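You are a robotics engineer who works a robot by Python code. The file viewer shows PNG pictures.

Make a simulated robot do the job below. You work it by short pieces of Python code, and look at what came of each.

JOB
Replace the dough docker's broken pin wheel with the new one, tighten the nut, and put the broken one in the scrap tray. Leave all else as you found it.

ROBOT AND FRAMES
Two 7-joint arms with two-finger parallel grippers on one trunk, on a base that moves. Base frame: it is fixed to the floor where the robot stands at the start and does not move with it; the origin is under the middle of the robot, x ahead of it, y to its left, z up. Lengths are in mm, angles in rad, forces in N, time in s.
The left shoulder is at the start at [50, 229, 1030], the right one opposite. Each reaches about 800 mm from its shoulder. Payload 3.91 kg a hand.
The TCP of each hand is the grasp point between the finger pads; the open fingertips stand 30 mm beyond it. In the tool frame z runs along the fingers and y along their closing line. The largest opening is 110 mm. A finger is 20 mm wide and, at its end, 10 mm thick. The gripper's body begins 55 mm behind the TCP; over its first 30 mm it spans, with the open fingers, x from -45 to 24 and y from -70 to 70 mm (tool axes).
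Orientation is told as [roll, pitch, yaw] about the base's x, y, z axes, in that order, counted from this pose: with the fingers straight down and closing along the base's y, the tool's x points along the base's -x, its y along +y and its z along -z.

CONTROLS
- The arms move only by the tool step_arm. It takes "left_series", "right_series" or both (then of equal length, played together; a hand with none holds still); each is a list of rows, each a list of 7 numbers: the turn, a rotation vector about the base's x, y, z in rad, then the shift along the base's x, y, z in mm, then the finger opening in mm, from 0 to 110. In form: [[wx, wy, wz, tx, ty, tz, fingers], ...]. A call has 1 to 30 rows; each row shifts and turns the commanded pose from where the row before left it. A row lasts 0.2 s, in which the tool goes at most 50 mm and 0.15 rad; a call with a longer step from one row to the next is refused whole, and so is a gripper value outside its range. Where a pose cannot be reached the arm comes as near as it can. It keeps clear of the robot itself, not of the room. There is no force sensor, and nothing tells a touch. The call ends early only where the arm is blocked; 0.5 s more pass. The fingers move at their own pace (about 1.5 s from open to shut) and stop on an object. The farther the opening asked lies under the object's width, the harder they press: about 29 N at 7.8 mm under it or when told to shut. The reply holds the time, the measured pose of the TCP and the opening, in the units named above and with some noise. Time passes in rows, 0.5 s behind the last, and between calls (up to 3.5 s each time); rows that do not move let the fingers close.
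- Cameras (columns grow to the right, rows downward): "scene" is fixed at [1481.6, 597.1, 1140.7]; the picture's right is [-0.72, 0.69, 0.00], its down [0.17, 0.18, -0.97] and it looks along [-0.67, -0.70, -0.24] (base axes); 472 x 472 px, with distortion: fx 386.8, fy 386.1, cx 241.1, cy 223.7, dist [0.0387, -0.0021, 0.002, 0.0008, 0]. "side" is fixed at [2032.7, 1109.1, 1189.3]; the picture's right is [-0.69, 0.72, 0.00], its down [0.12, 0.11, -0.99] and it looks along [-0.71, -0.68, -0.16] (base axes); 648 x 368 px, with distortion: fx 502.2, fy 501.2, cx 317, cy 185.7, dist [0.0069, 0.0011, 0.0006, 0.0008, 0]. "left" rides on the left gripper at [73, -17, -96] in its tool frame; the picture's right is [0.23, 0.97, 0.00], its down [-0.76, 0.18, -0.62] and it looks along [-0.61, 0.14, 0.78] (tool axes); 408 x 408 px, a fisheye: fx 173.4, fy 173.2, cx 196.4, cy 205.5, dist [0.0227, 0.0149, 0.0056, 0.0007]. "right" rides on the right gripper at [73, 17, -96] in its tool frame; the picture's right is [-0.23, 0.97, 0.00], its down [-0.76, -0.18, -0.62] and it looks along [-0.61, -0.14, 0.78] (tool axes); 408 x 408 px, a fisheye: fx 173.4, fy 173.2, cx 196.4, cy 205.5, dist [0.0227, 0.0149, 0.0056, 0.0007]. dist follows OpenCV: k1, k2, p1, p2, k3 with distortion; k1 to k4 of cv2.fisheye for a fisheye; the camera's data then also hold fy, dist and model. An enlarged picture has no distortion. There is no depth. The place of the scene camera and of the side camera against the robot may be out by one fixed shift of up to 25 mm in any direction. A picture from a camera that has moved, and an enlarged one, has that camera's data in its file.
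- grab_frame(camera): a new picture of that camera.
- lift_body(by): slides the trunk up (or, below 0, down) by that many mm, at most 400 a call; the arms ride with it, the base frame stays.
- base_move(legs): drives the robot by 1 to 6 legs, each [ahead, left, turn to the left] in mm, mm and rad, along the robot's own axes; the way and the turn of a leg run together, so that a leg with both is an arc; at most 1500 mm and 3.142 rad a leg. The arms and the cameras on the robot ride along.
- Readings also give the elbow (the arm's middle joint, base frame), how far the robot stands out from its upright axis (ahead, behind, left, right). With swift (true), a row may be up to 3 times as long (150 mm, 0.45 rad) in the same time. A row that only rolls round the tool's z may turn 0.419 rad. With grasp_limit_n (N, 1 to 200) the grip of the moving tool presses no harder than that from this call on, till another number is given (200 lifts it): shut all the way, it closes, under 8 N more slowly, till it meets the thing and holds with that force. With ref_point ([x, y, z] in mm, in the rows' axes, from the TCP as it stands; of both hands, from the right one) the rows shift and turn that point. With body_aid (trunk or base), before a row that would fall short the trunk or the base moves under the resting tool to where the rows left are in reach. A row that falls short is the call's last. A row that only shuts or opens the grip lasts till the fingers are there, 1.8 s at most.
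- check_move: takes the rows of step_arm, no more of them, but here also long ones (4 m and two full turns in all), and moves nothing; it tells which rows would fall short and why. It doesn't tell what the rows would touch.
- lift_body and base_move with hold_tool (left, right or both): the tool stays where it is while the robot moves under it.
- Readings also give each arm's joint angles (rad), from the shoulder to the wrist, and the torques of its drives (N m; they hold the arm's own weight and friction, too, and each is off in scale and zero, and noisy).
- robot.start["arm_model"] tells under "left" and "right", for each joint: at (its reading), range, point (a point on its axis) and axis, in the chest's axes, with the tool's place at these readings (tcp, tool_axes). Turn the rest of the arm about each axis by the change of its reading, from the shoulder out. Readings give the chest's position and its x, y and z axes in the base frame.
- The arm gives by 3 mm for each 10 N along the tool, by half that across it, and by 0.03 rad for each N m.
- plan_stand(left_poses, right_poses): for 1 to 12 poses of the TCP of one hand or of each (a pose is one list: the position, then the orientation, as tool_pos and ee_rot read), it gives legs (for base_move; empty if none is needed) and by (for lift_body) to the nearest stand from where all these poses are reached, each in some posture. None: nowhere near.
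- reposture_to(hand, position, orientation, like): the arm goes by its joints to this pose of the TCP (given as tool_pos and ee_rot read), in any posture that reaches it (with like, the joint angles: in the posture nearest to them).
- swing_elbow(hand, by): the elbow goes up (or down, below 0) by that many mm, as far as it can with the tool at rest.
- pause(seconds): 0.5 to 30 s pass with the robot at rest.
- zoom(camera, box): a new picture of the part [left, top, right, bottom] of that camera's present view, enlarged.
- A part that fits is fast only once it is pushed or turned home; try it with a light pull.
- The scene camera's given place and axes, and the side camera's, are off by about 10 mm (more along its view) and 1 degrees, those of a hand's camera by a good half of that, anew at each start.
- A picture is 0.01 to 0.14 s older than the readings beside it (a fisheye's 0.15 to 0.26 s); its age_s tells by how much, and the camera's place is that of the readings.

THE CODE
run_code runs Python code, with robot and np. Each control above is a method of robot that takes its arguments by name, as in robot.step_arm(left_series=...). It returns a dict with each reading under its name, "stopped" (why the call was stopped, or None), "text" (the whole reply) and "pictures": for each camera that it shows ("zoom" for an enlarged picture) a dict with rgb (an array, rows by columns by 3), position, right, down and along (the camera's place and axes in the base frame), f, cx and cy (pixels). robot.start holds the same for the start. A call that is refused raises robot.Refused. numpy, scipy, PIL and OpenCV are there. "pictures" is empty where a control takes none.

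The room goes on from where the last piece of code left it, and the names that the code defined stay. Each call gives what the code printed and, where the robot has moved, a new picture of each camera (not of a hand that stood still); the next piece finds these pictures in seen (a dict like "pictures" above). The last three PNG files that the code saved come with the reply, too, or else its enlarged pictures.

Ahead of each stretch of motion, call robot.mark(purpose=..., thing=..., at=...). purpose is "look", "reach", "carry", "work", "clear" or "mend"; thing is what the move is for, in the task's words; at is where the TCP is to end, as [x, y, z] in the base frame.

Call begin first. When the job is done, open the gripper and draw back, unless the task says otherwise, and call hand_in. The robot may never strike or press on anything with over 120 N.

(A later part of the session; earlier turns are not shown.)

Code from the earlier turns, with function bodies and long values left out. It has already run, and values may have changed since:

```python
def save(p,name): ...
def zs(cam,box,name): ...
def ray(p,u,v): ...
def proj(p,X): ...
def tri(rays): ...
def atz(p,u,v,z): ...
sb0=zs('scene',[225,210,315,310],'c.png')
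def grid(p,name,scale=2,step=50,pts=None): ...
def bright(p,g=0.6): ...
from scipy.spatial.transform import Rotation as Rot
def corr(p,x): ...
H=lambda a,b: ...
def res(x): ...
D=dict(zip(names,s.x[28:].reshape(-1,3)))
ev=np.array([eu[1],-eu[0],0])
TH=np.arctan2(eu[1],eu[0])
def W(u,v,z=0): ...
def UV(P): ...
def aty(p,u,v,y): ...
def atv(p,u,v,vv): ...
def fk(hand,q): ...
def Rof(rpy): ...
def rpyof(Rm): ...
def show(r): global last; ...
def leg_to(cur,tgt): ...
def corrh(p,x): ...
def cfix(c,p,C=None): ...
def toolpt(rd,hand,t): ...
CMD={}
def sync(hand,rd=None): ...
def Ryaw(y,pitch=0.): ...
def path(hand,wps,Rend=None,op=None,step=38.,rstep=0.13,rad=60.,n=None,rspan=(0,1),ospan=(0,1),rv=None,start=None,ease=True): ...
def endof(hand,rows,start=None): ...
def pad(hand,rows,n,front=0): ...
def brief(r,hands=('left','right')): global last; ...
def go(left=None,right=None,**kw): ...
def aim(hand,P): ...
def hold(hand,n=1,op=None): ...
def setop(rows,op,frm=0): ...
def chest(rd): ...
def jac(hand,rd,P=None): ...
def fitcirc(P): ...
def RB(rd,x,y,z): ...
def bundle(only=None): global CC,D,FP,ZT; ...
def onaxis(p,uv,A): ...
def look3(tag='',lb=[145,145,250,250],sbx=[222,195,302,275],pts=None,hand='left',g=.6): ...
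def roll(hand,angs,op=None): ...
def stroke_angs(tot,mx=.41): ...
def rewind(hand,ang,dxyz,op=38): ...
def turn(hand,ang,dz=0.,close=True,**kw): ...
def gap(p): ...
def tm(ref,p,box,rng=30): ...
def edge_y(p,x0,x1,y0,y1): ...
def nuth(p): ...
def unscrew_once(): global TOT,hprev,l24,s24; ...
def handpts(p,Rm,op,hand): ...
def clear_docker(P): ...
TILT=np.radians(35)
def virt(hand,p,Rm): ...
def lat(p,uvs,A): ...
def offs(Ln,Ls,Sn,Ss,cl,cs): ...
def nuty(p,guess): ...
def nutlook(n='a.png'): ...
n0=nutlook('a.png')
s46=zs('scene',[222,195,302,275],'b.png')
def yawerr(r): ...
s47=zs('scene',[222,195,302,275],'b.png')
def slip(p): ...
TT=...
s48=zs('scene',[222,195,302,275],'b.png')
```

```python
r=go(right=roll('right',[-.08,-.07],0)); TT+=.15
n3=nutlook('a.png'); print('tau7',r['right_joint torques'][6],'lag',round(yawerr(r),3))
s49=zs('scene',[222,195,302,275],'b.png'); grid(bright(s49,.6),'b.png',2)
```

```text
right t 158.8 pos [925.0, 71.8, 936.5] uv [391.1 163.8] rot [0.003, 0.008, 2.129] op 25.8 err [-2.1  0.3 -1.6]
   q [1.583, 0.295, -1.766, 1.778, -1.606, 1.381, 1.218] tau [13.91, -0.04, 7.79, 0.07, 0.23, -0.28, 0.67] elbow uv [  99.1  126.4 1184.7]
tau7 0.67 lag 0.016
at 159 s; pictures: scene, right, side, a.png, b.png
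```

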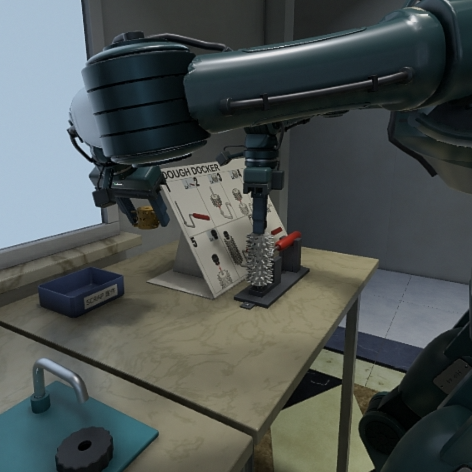

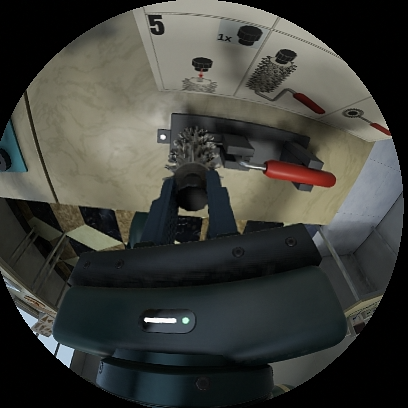

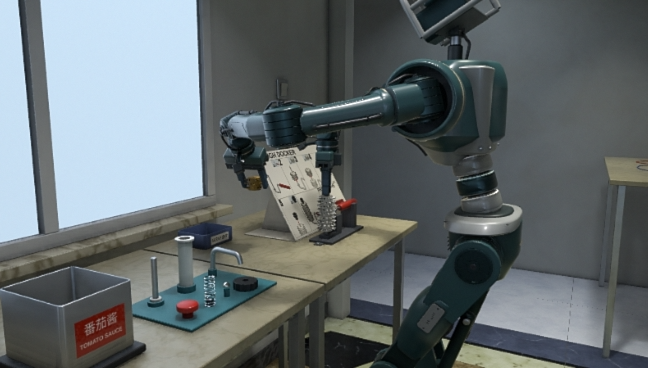

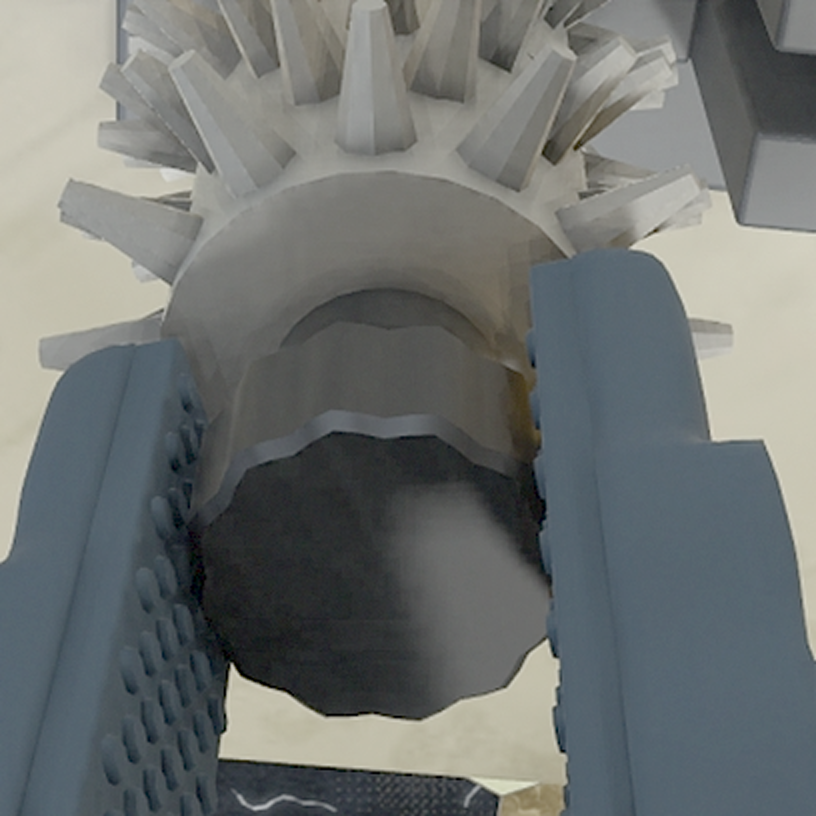

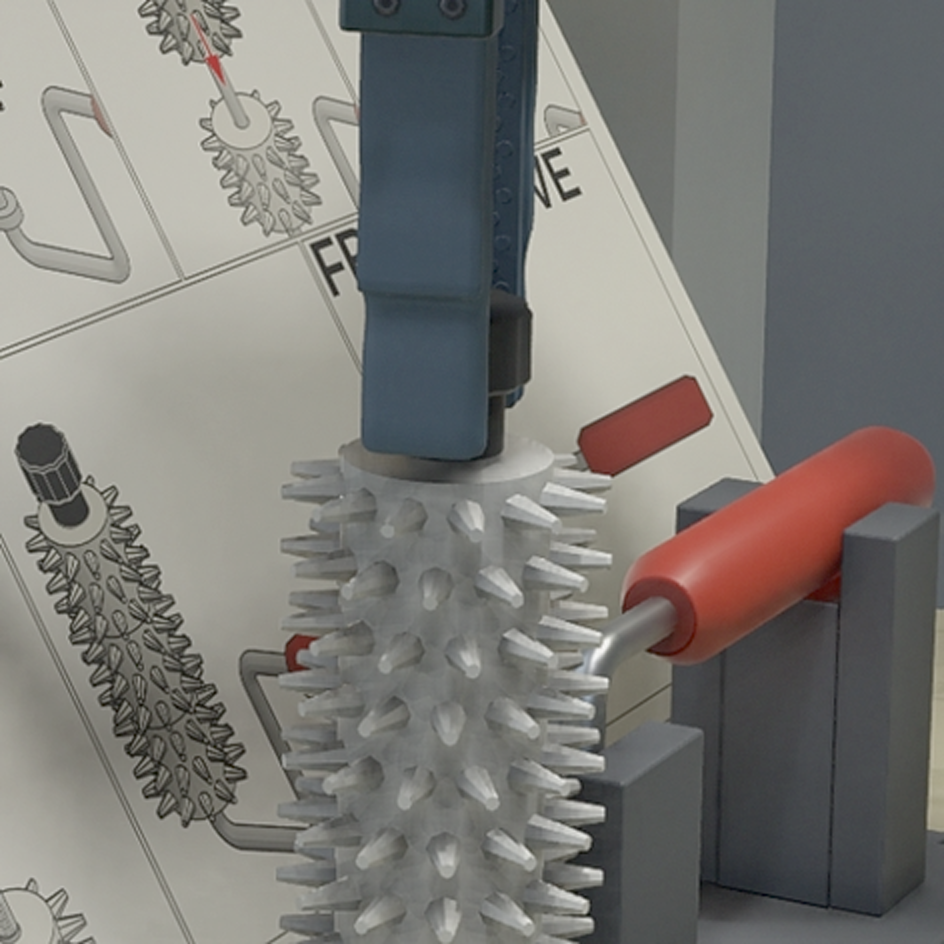

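```python
RH=W(255,85,1070)
robot.mark(purpose='clear',thing='nut',at=[float(a) for a in RH])
r=go(right=hold('right',1,56))
p0=CMD['right'][0]
rr_=path('right',[p0+[0,0,70],RH],step=30,rad=35)
RT=Rof([0,-TILT,TH-np.pi/2-0.02]); TL=W(592,460,795.5)
T=aim('left',TL+[0,0,62])
rl=path('left',[T+[0,0,65]-ev*15,T],RT,step=26,rad=50,rspan=(0,.85))+hold('left')
n=max(len(rl),len(rr_)); rl=pad('left',rl,n); rr_=pad('right',rr_,n)
print(n,'min u of left hand',[round(handpts(*endof('left',rl[:i])[:2],55,'left')[:,0].min()) for i in range(1,n+1)])
t=robot.check_move(left_series=rl+[[0,0,0,0,0,-62,0]],right_series=rr_+hold('right'))['text']; print(t)
if 'every row' in t and r['right_opening']>45:
    robot.mark(purpose='carry',thing='broken pin wheel',at=[float(a) for a in TL])
    r=go(left=rl,right=rr_); rd50=r
    pts=[D[k] for k in('tr1','tr2','tr3','tr4')]+[W(592,468,761.5)]
    l50,s50=look3(lb=[90,60,300,270],sbx=[30,225,140,335],pts=pts)
    s51=zs('scene',[222,195,302,275],'c.png'); grid(bright(s51,.6),'c.png',2)
```

```text
right t 159.5 pos [925.8, 72.4, 936.5] uv [392.  163.4] rot [0.005, 0.0, 2.114] op 55.6 err [-1.3  0.9 -1.6]
   q [1.581, 0.29, -1.765, 1.77, -1.597, 1.386, 1.23] tau [14.36, -0.69, 7.62, -0.4, -0.08, -0.02, 0.11] elbow uv [ 101.5  122.9 1184.4]
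15 min u of left hand [532, 532, 532, 530, 526, 524, 522, 521, 521, 521, 521, 522, 522, 522, 522]
every row is in reach
left t 162.7 pos [1197.7, -162.3, 857.6] uv [591.7 462. ] rot [0.003, -0.611, -1.321] op 54.6 err [ 0.3 -1.2  0. ]
   q [1.276, 0.353, -1.599, 0.862, 1.047, -0.777, 0.696] tau [16.12, 0.88, 4.64, 0.66, -0.38, 0.42, 0.01] elbow uv [ 718.5   92.4 1098.8]
right t 162.7 pos [773.6, 112.1, 1069.7] uv [255.8  84.7] rot [0.002, 0.003, 2.113] op 55.6 err [ 0.7  0.5 -0.3]
   q [1.847, 0.812, -1.576, 2.288, -1.302, 1.593, 1.229] tau [11.03, -1.37, 6.47, -1.97, -0.08, -0.06, 0.06] elbow uv [ -42.7   42.1 1247.2]
at 163 s; pictures: scene, right, left, side, a.png, b.png, c.png
```

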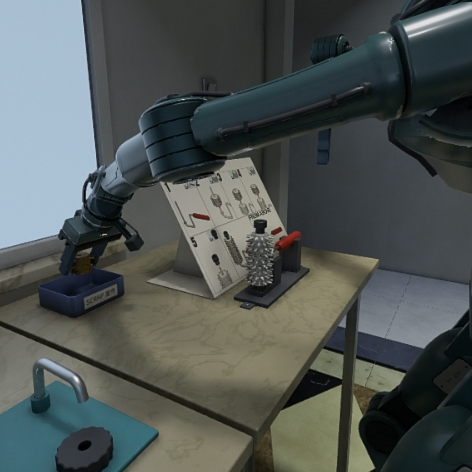

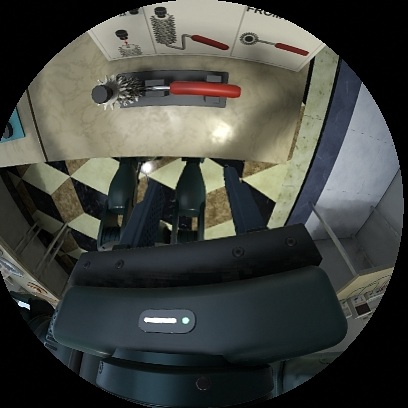

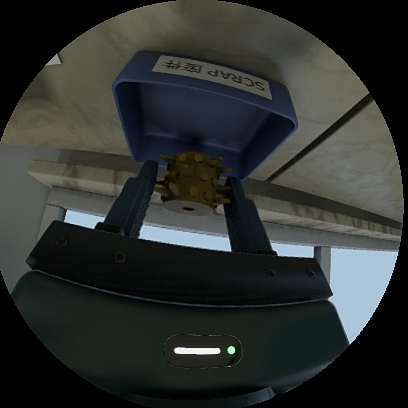

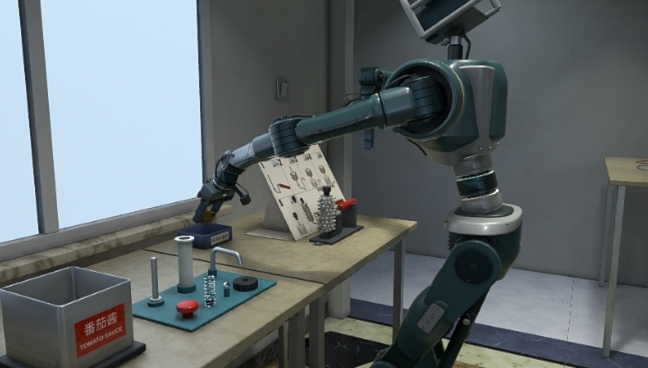

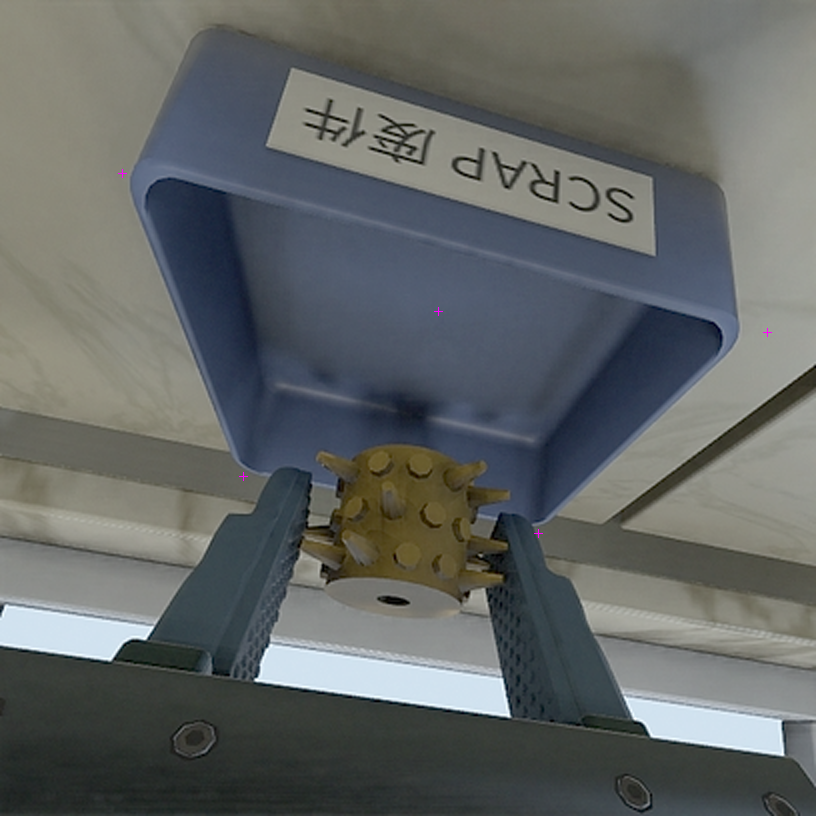

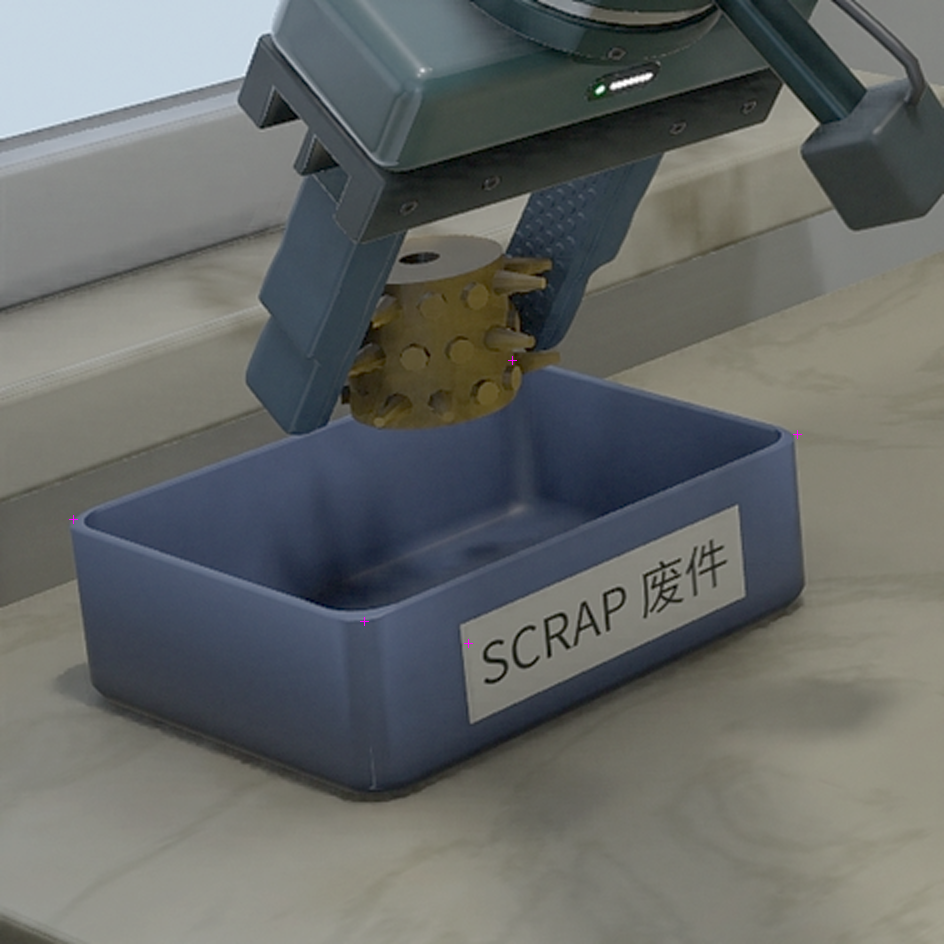

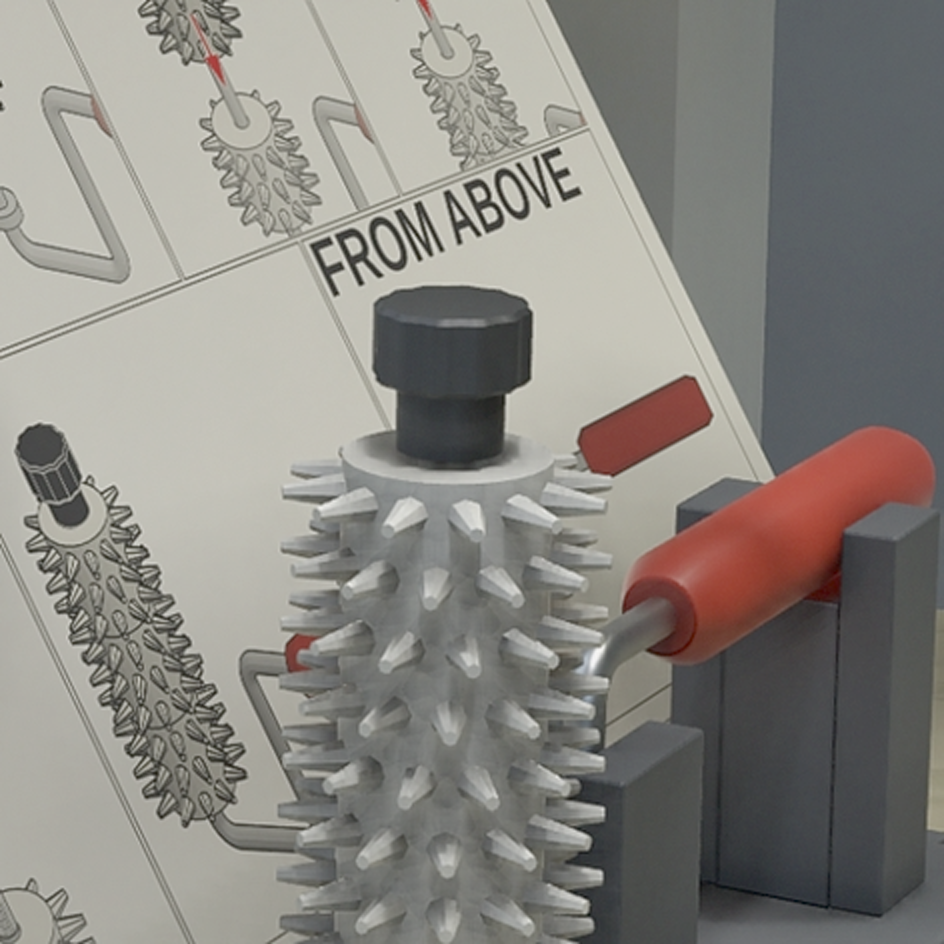

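```python
r=go(left=[[0,0,0,0,0,d,0.] for d in(-7,-14,-15,-12,-7,-4,-2.5)]); rd52=r
l52,s52=look3(lb=[90,90,300,290],sbx=[30,225,140,335],pts=[])
```

```text
left t 164.4 pos [1197.4, -162.8, 796.7] uv [591.3 462.4] rot [0.002, -0.613, -1.323] op 54.6 err [ 0.  -1.7  0.6]
   q [1.168, 0.237, -1.574, 0.625, 1.059, -0.648, 0.597] tau [14.76, 0.13, 3.12, 0.44, -0.27, 0.47, 0.02] elbow uv [ 681.1   87.4 1063.3]
at 164 s; pictures: scene, left, side, a.png, b.png
```

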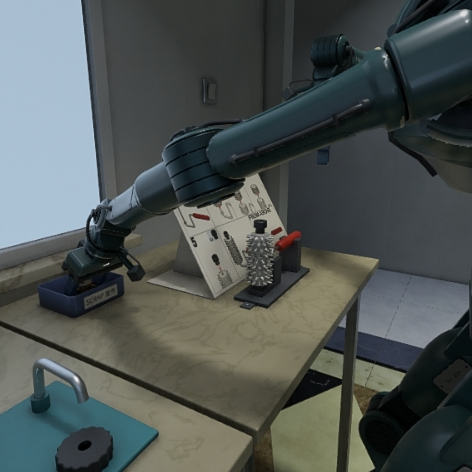

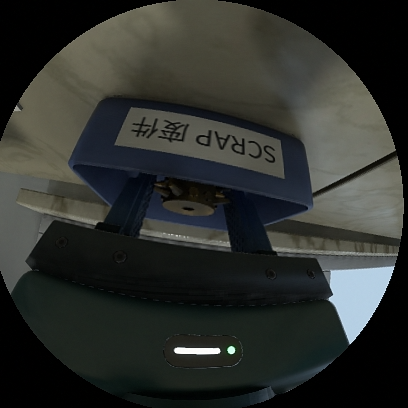

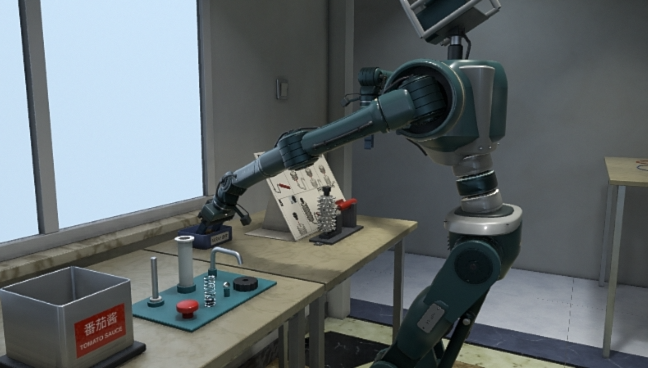

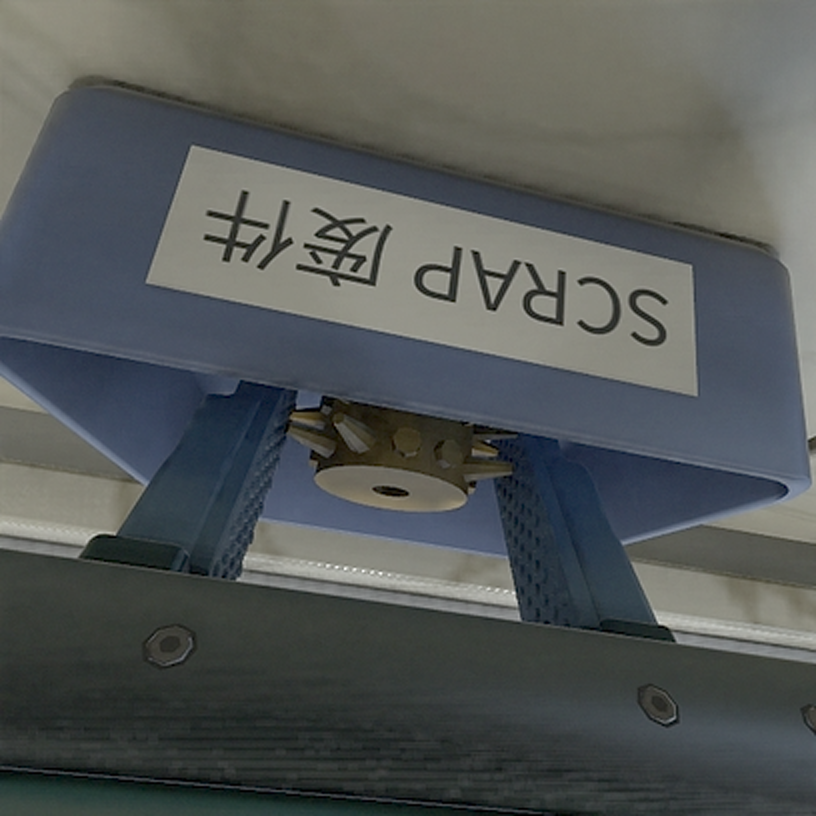

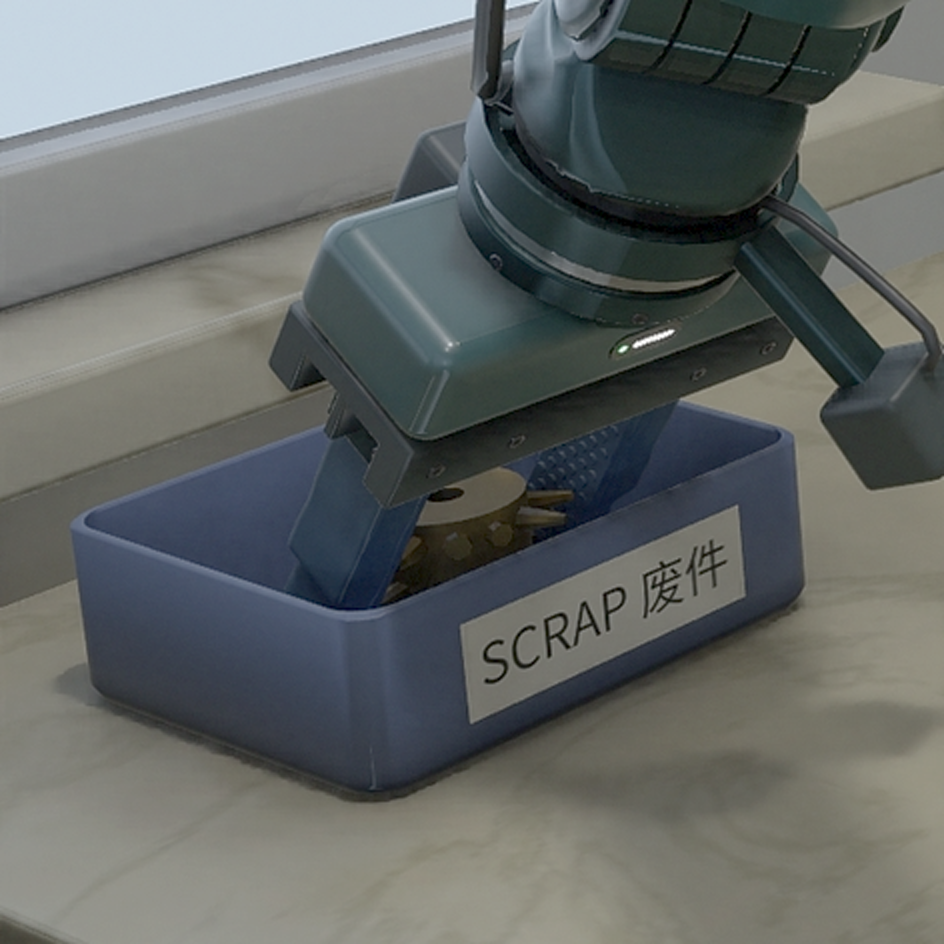

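```python
LH=W(605,260,1010)
robot.mark(purpose='clear',thing='broken pin wheel',at=[float(a) for a in LH])
r=go(left=hold('left',1,69))
if r['left_opening']>63:
    p0=CMD['left'][0]
    rl=path('left',[p0+[0,0,90]-ev*12,LH],step=32,rad=40)+hold('left')
    t=robot.check_move(left_series=rl)['text']; print(t)
    if 'every row' in t: r=go(left=rl)
q=proj(cfix('left',robot.grab_frame(camera='left')['pictures']['left']),W(592,470,790)); print(q)
l53=zs('left',[q[0]-50,q[1]-50,q[0]+50,q[1]+50],'a.png'); grid(bright(l53,.6),'a.png',2)
s53=zs('scene',[30,225,160,325],'b.png'); grid(bright(s53,.6),'b.png',2)
s54=zs('scene',[225,210,315,310],'c.png'); grid(np.hstack([sb0['rgb'],s54['rgb']]),'c.png',1.5)
```

```text
left t 165.1 pos [1197.8, -162.4, 796.4] uv [591.8 462.1] rot [0.002, -0.613, -1.323] op 69.6 err [ 0.4 -1.3  0.3]
   q [1.166, 0.237, -1.576, 0.625, 1.058, -0.646, 0.599] tau [15.98, 0.78, 3.48, 0.68, -0.19, 0.46, -0.05] elbow uv [ 682.7   90.6 1064.2]
every row is in reach
left t 167.9 pos [1158.1, 35.4, 1010.3] uv [606.1 260.9] rot [0.0, -0.614, -1.324] op 69.6 err [ 1.3 -0.5  0.3]
   q [1.541, 0.951, -1.581, 2.082, 0.976, -1.281, 1.178] tau [9.9, -0.1, 6.27, -0.24, -0.44, 0.26, -0.07] elbow uv [ 866.1    0.4 1174. ]
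[186.  136.3]
at 168 s; pictures: scene, left, side, a.png, b.png, c.png
```

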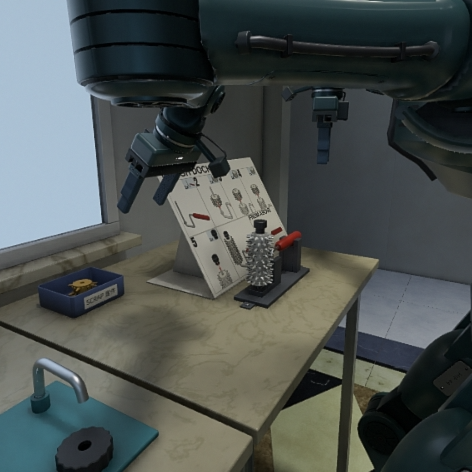

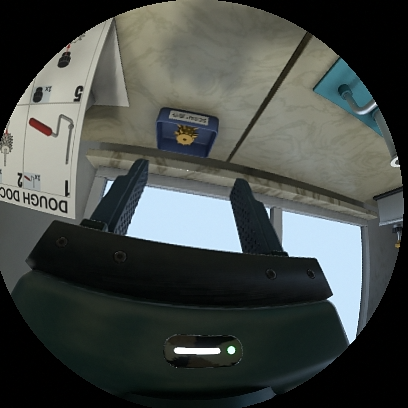

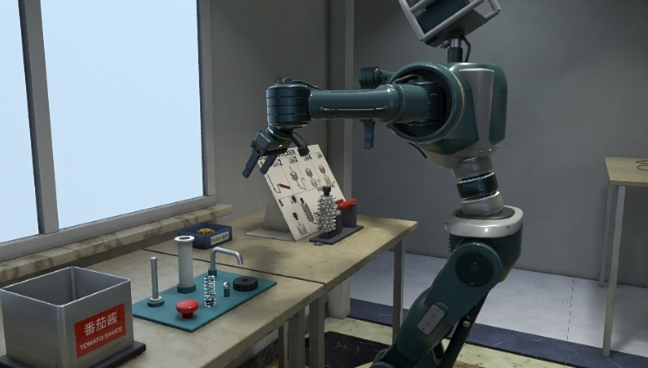

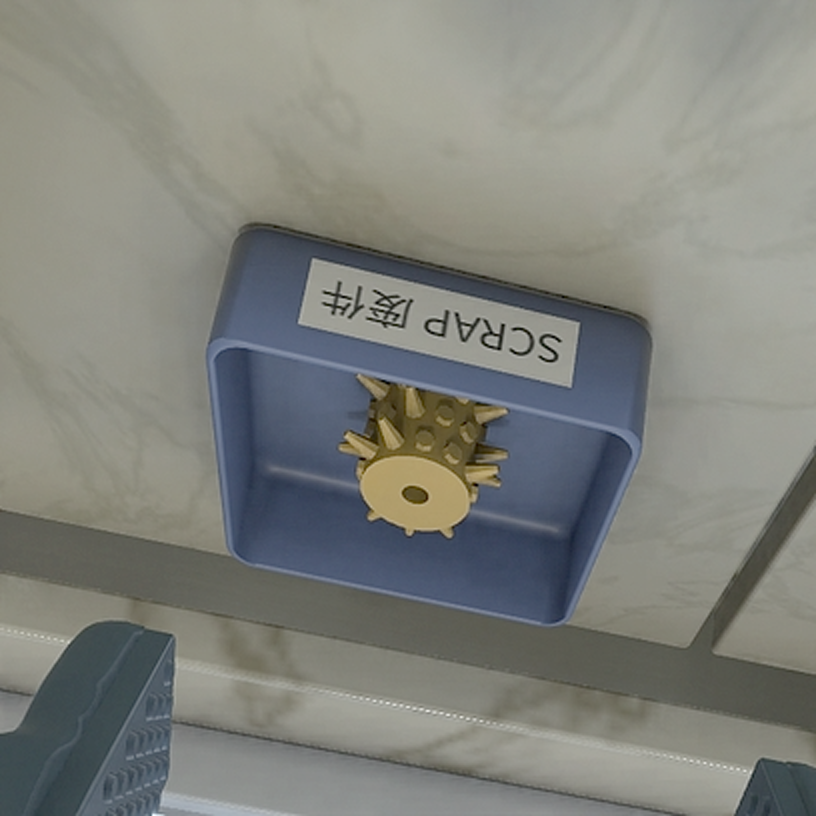

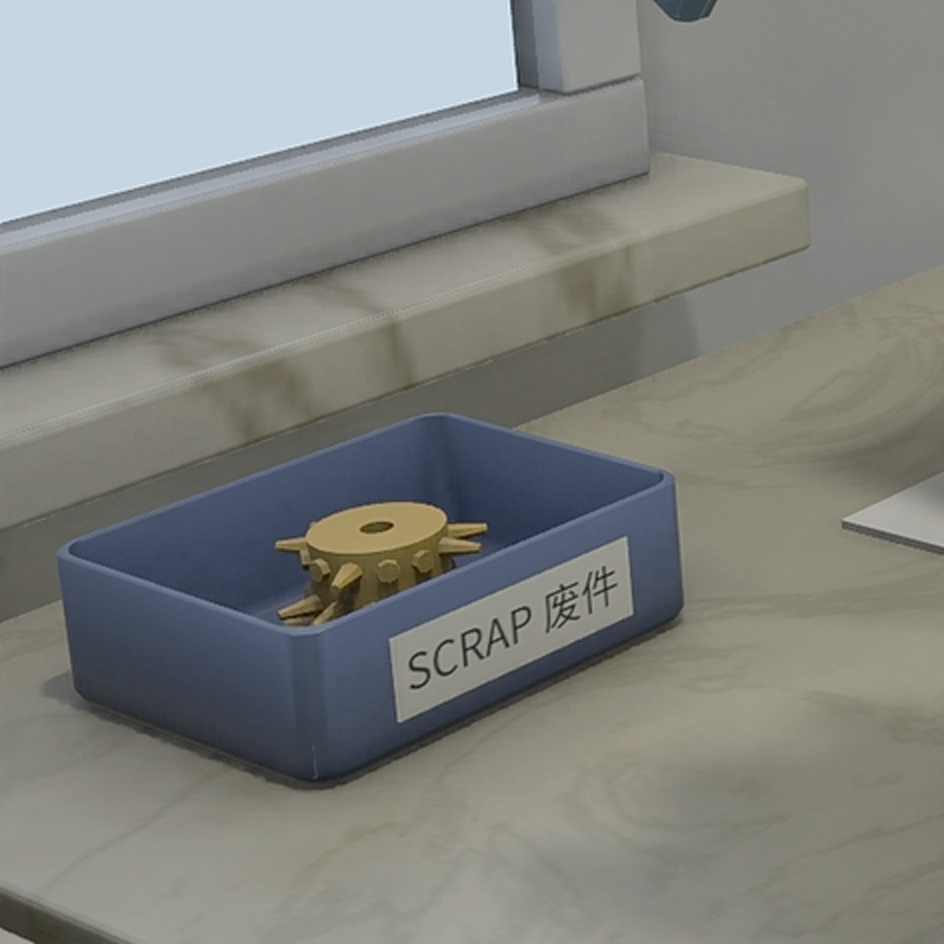

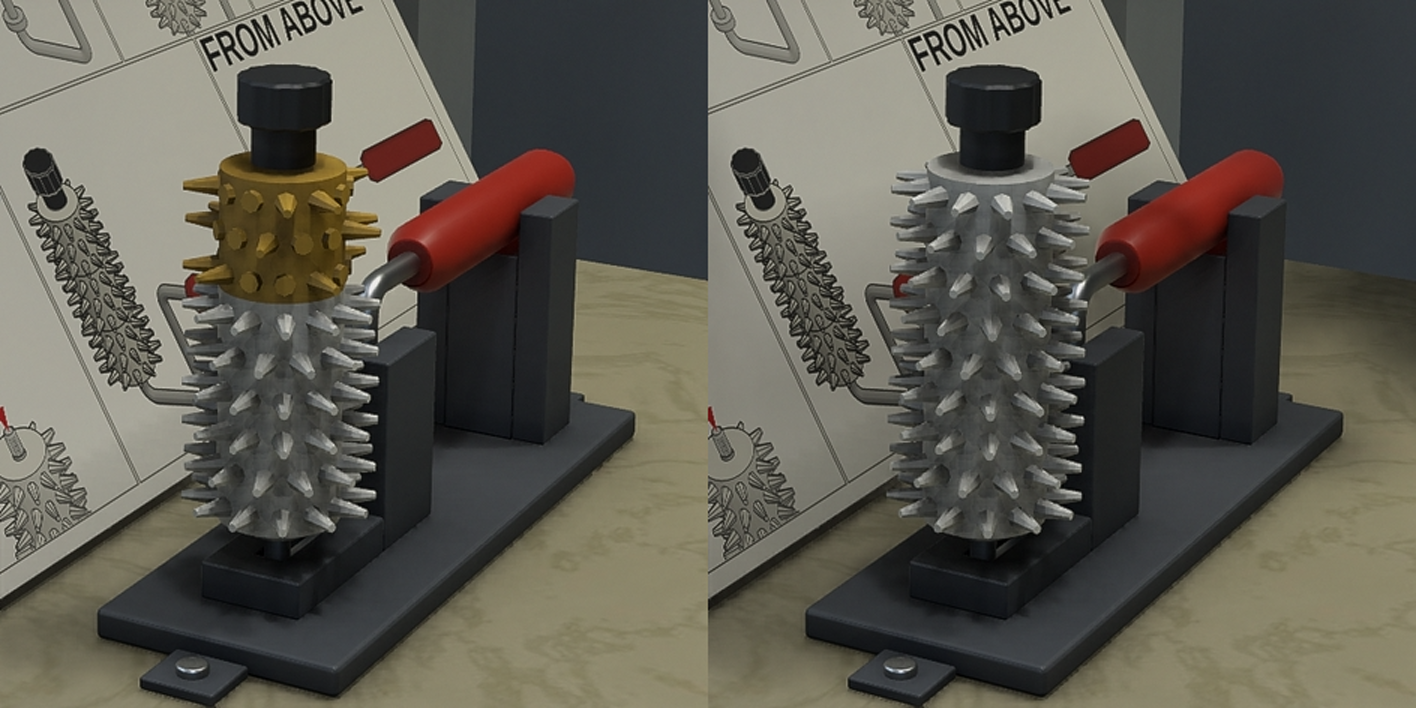

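Request:
hand_in()

```text
Handed in.
```

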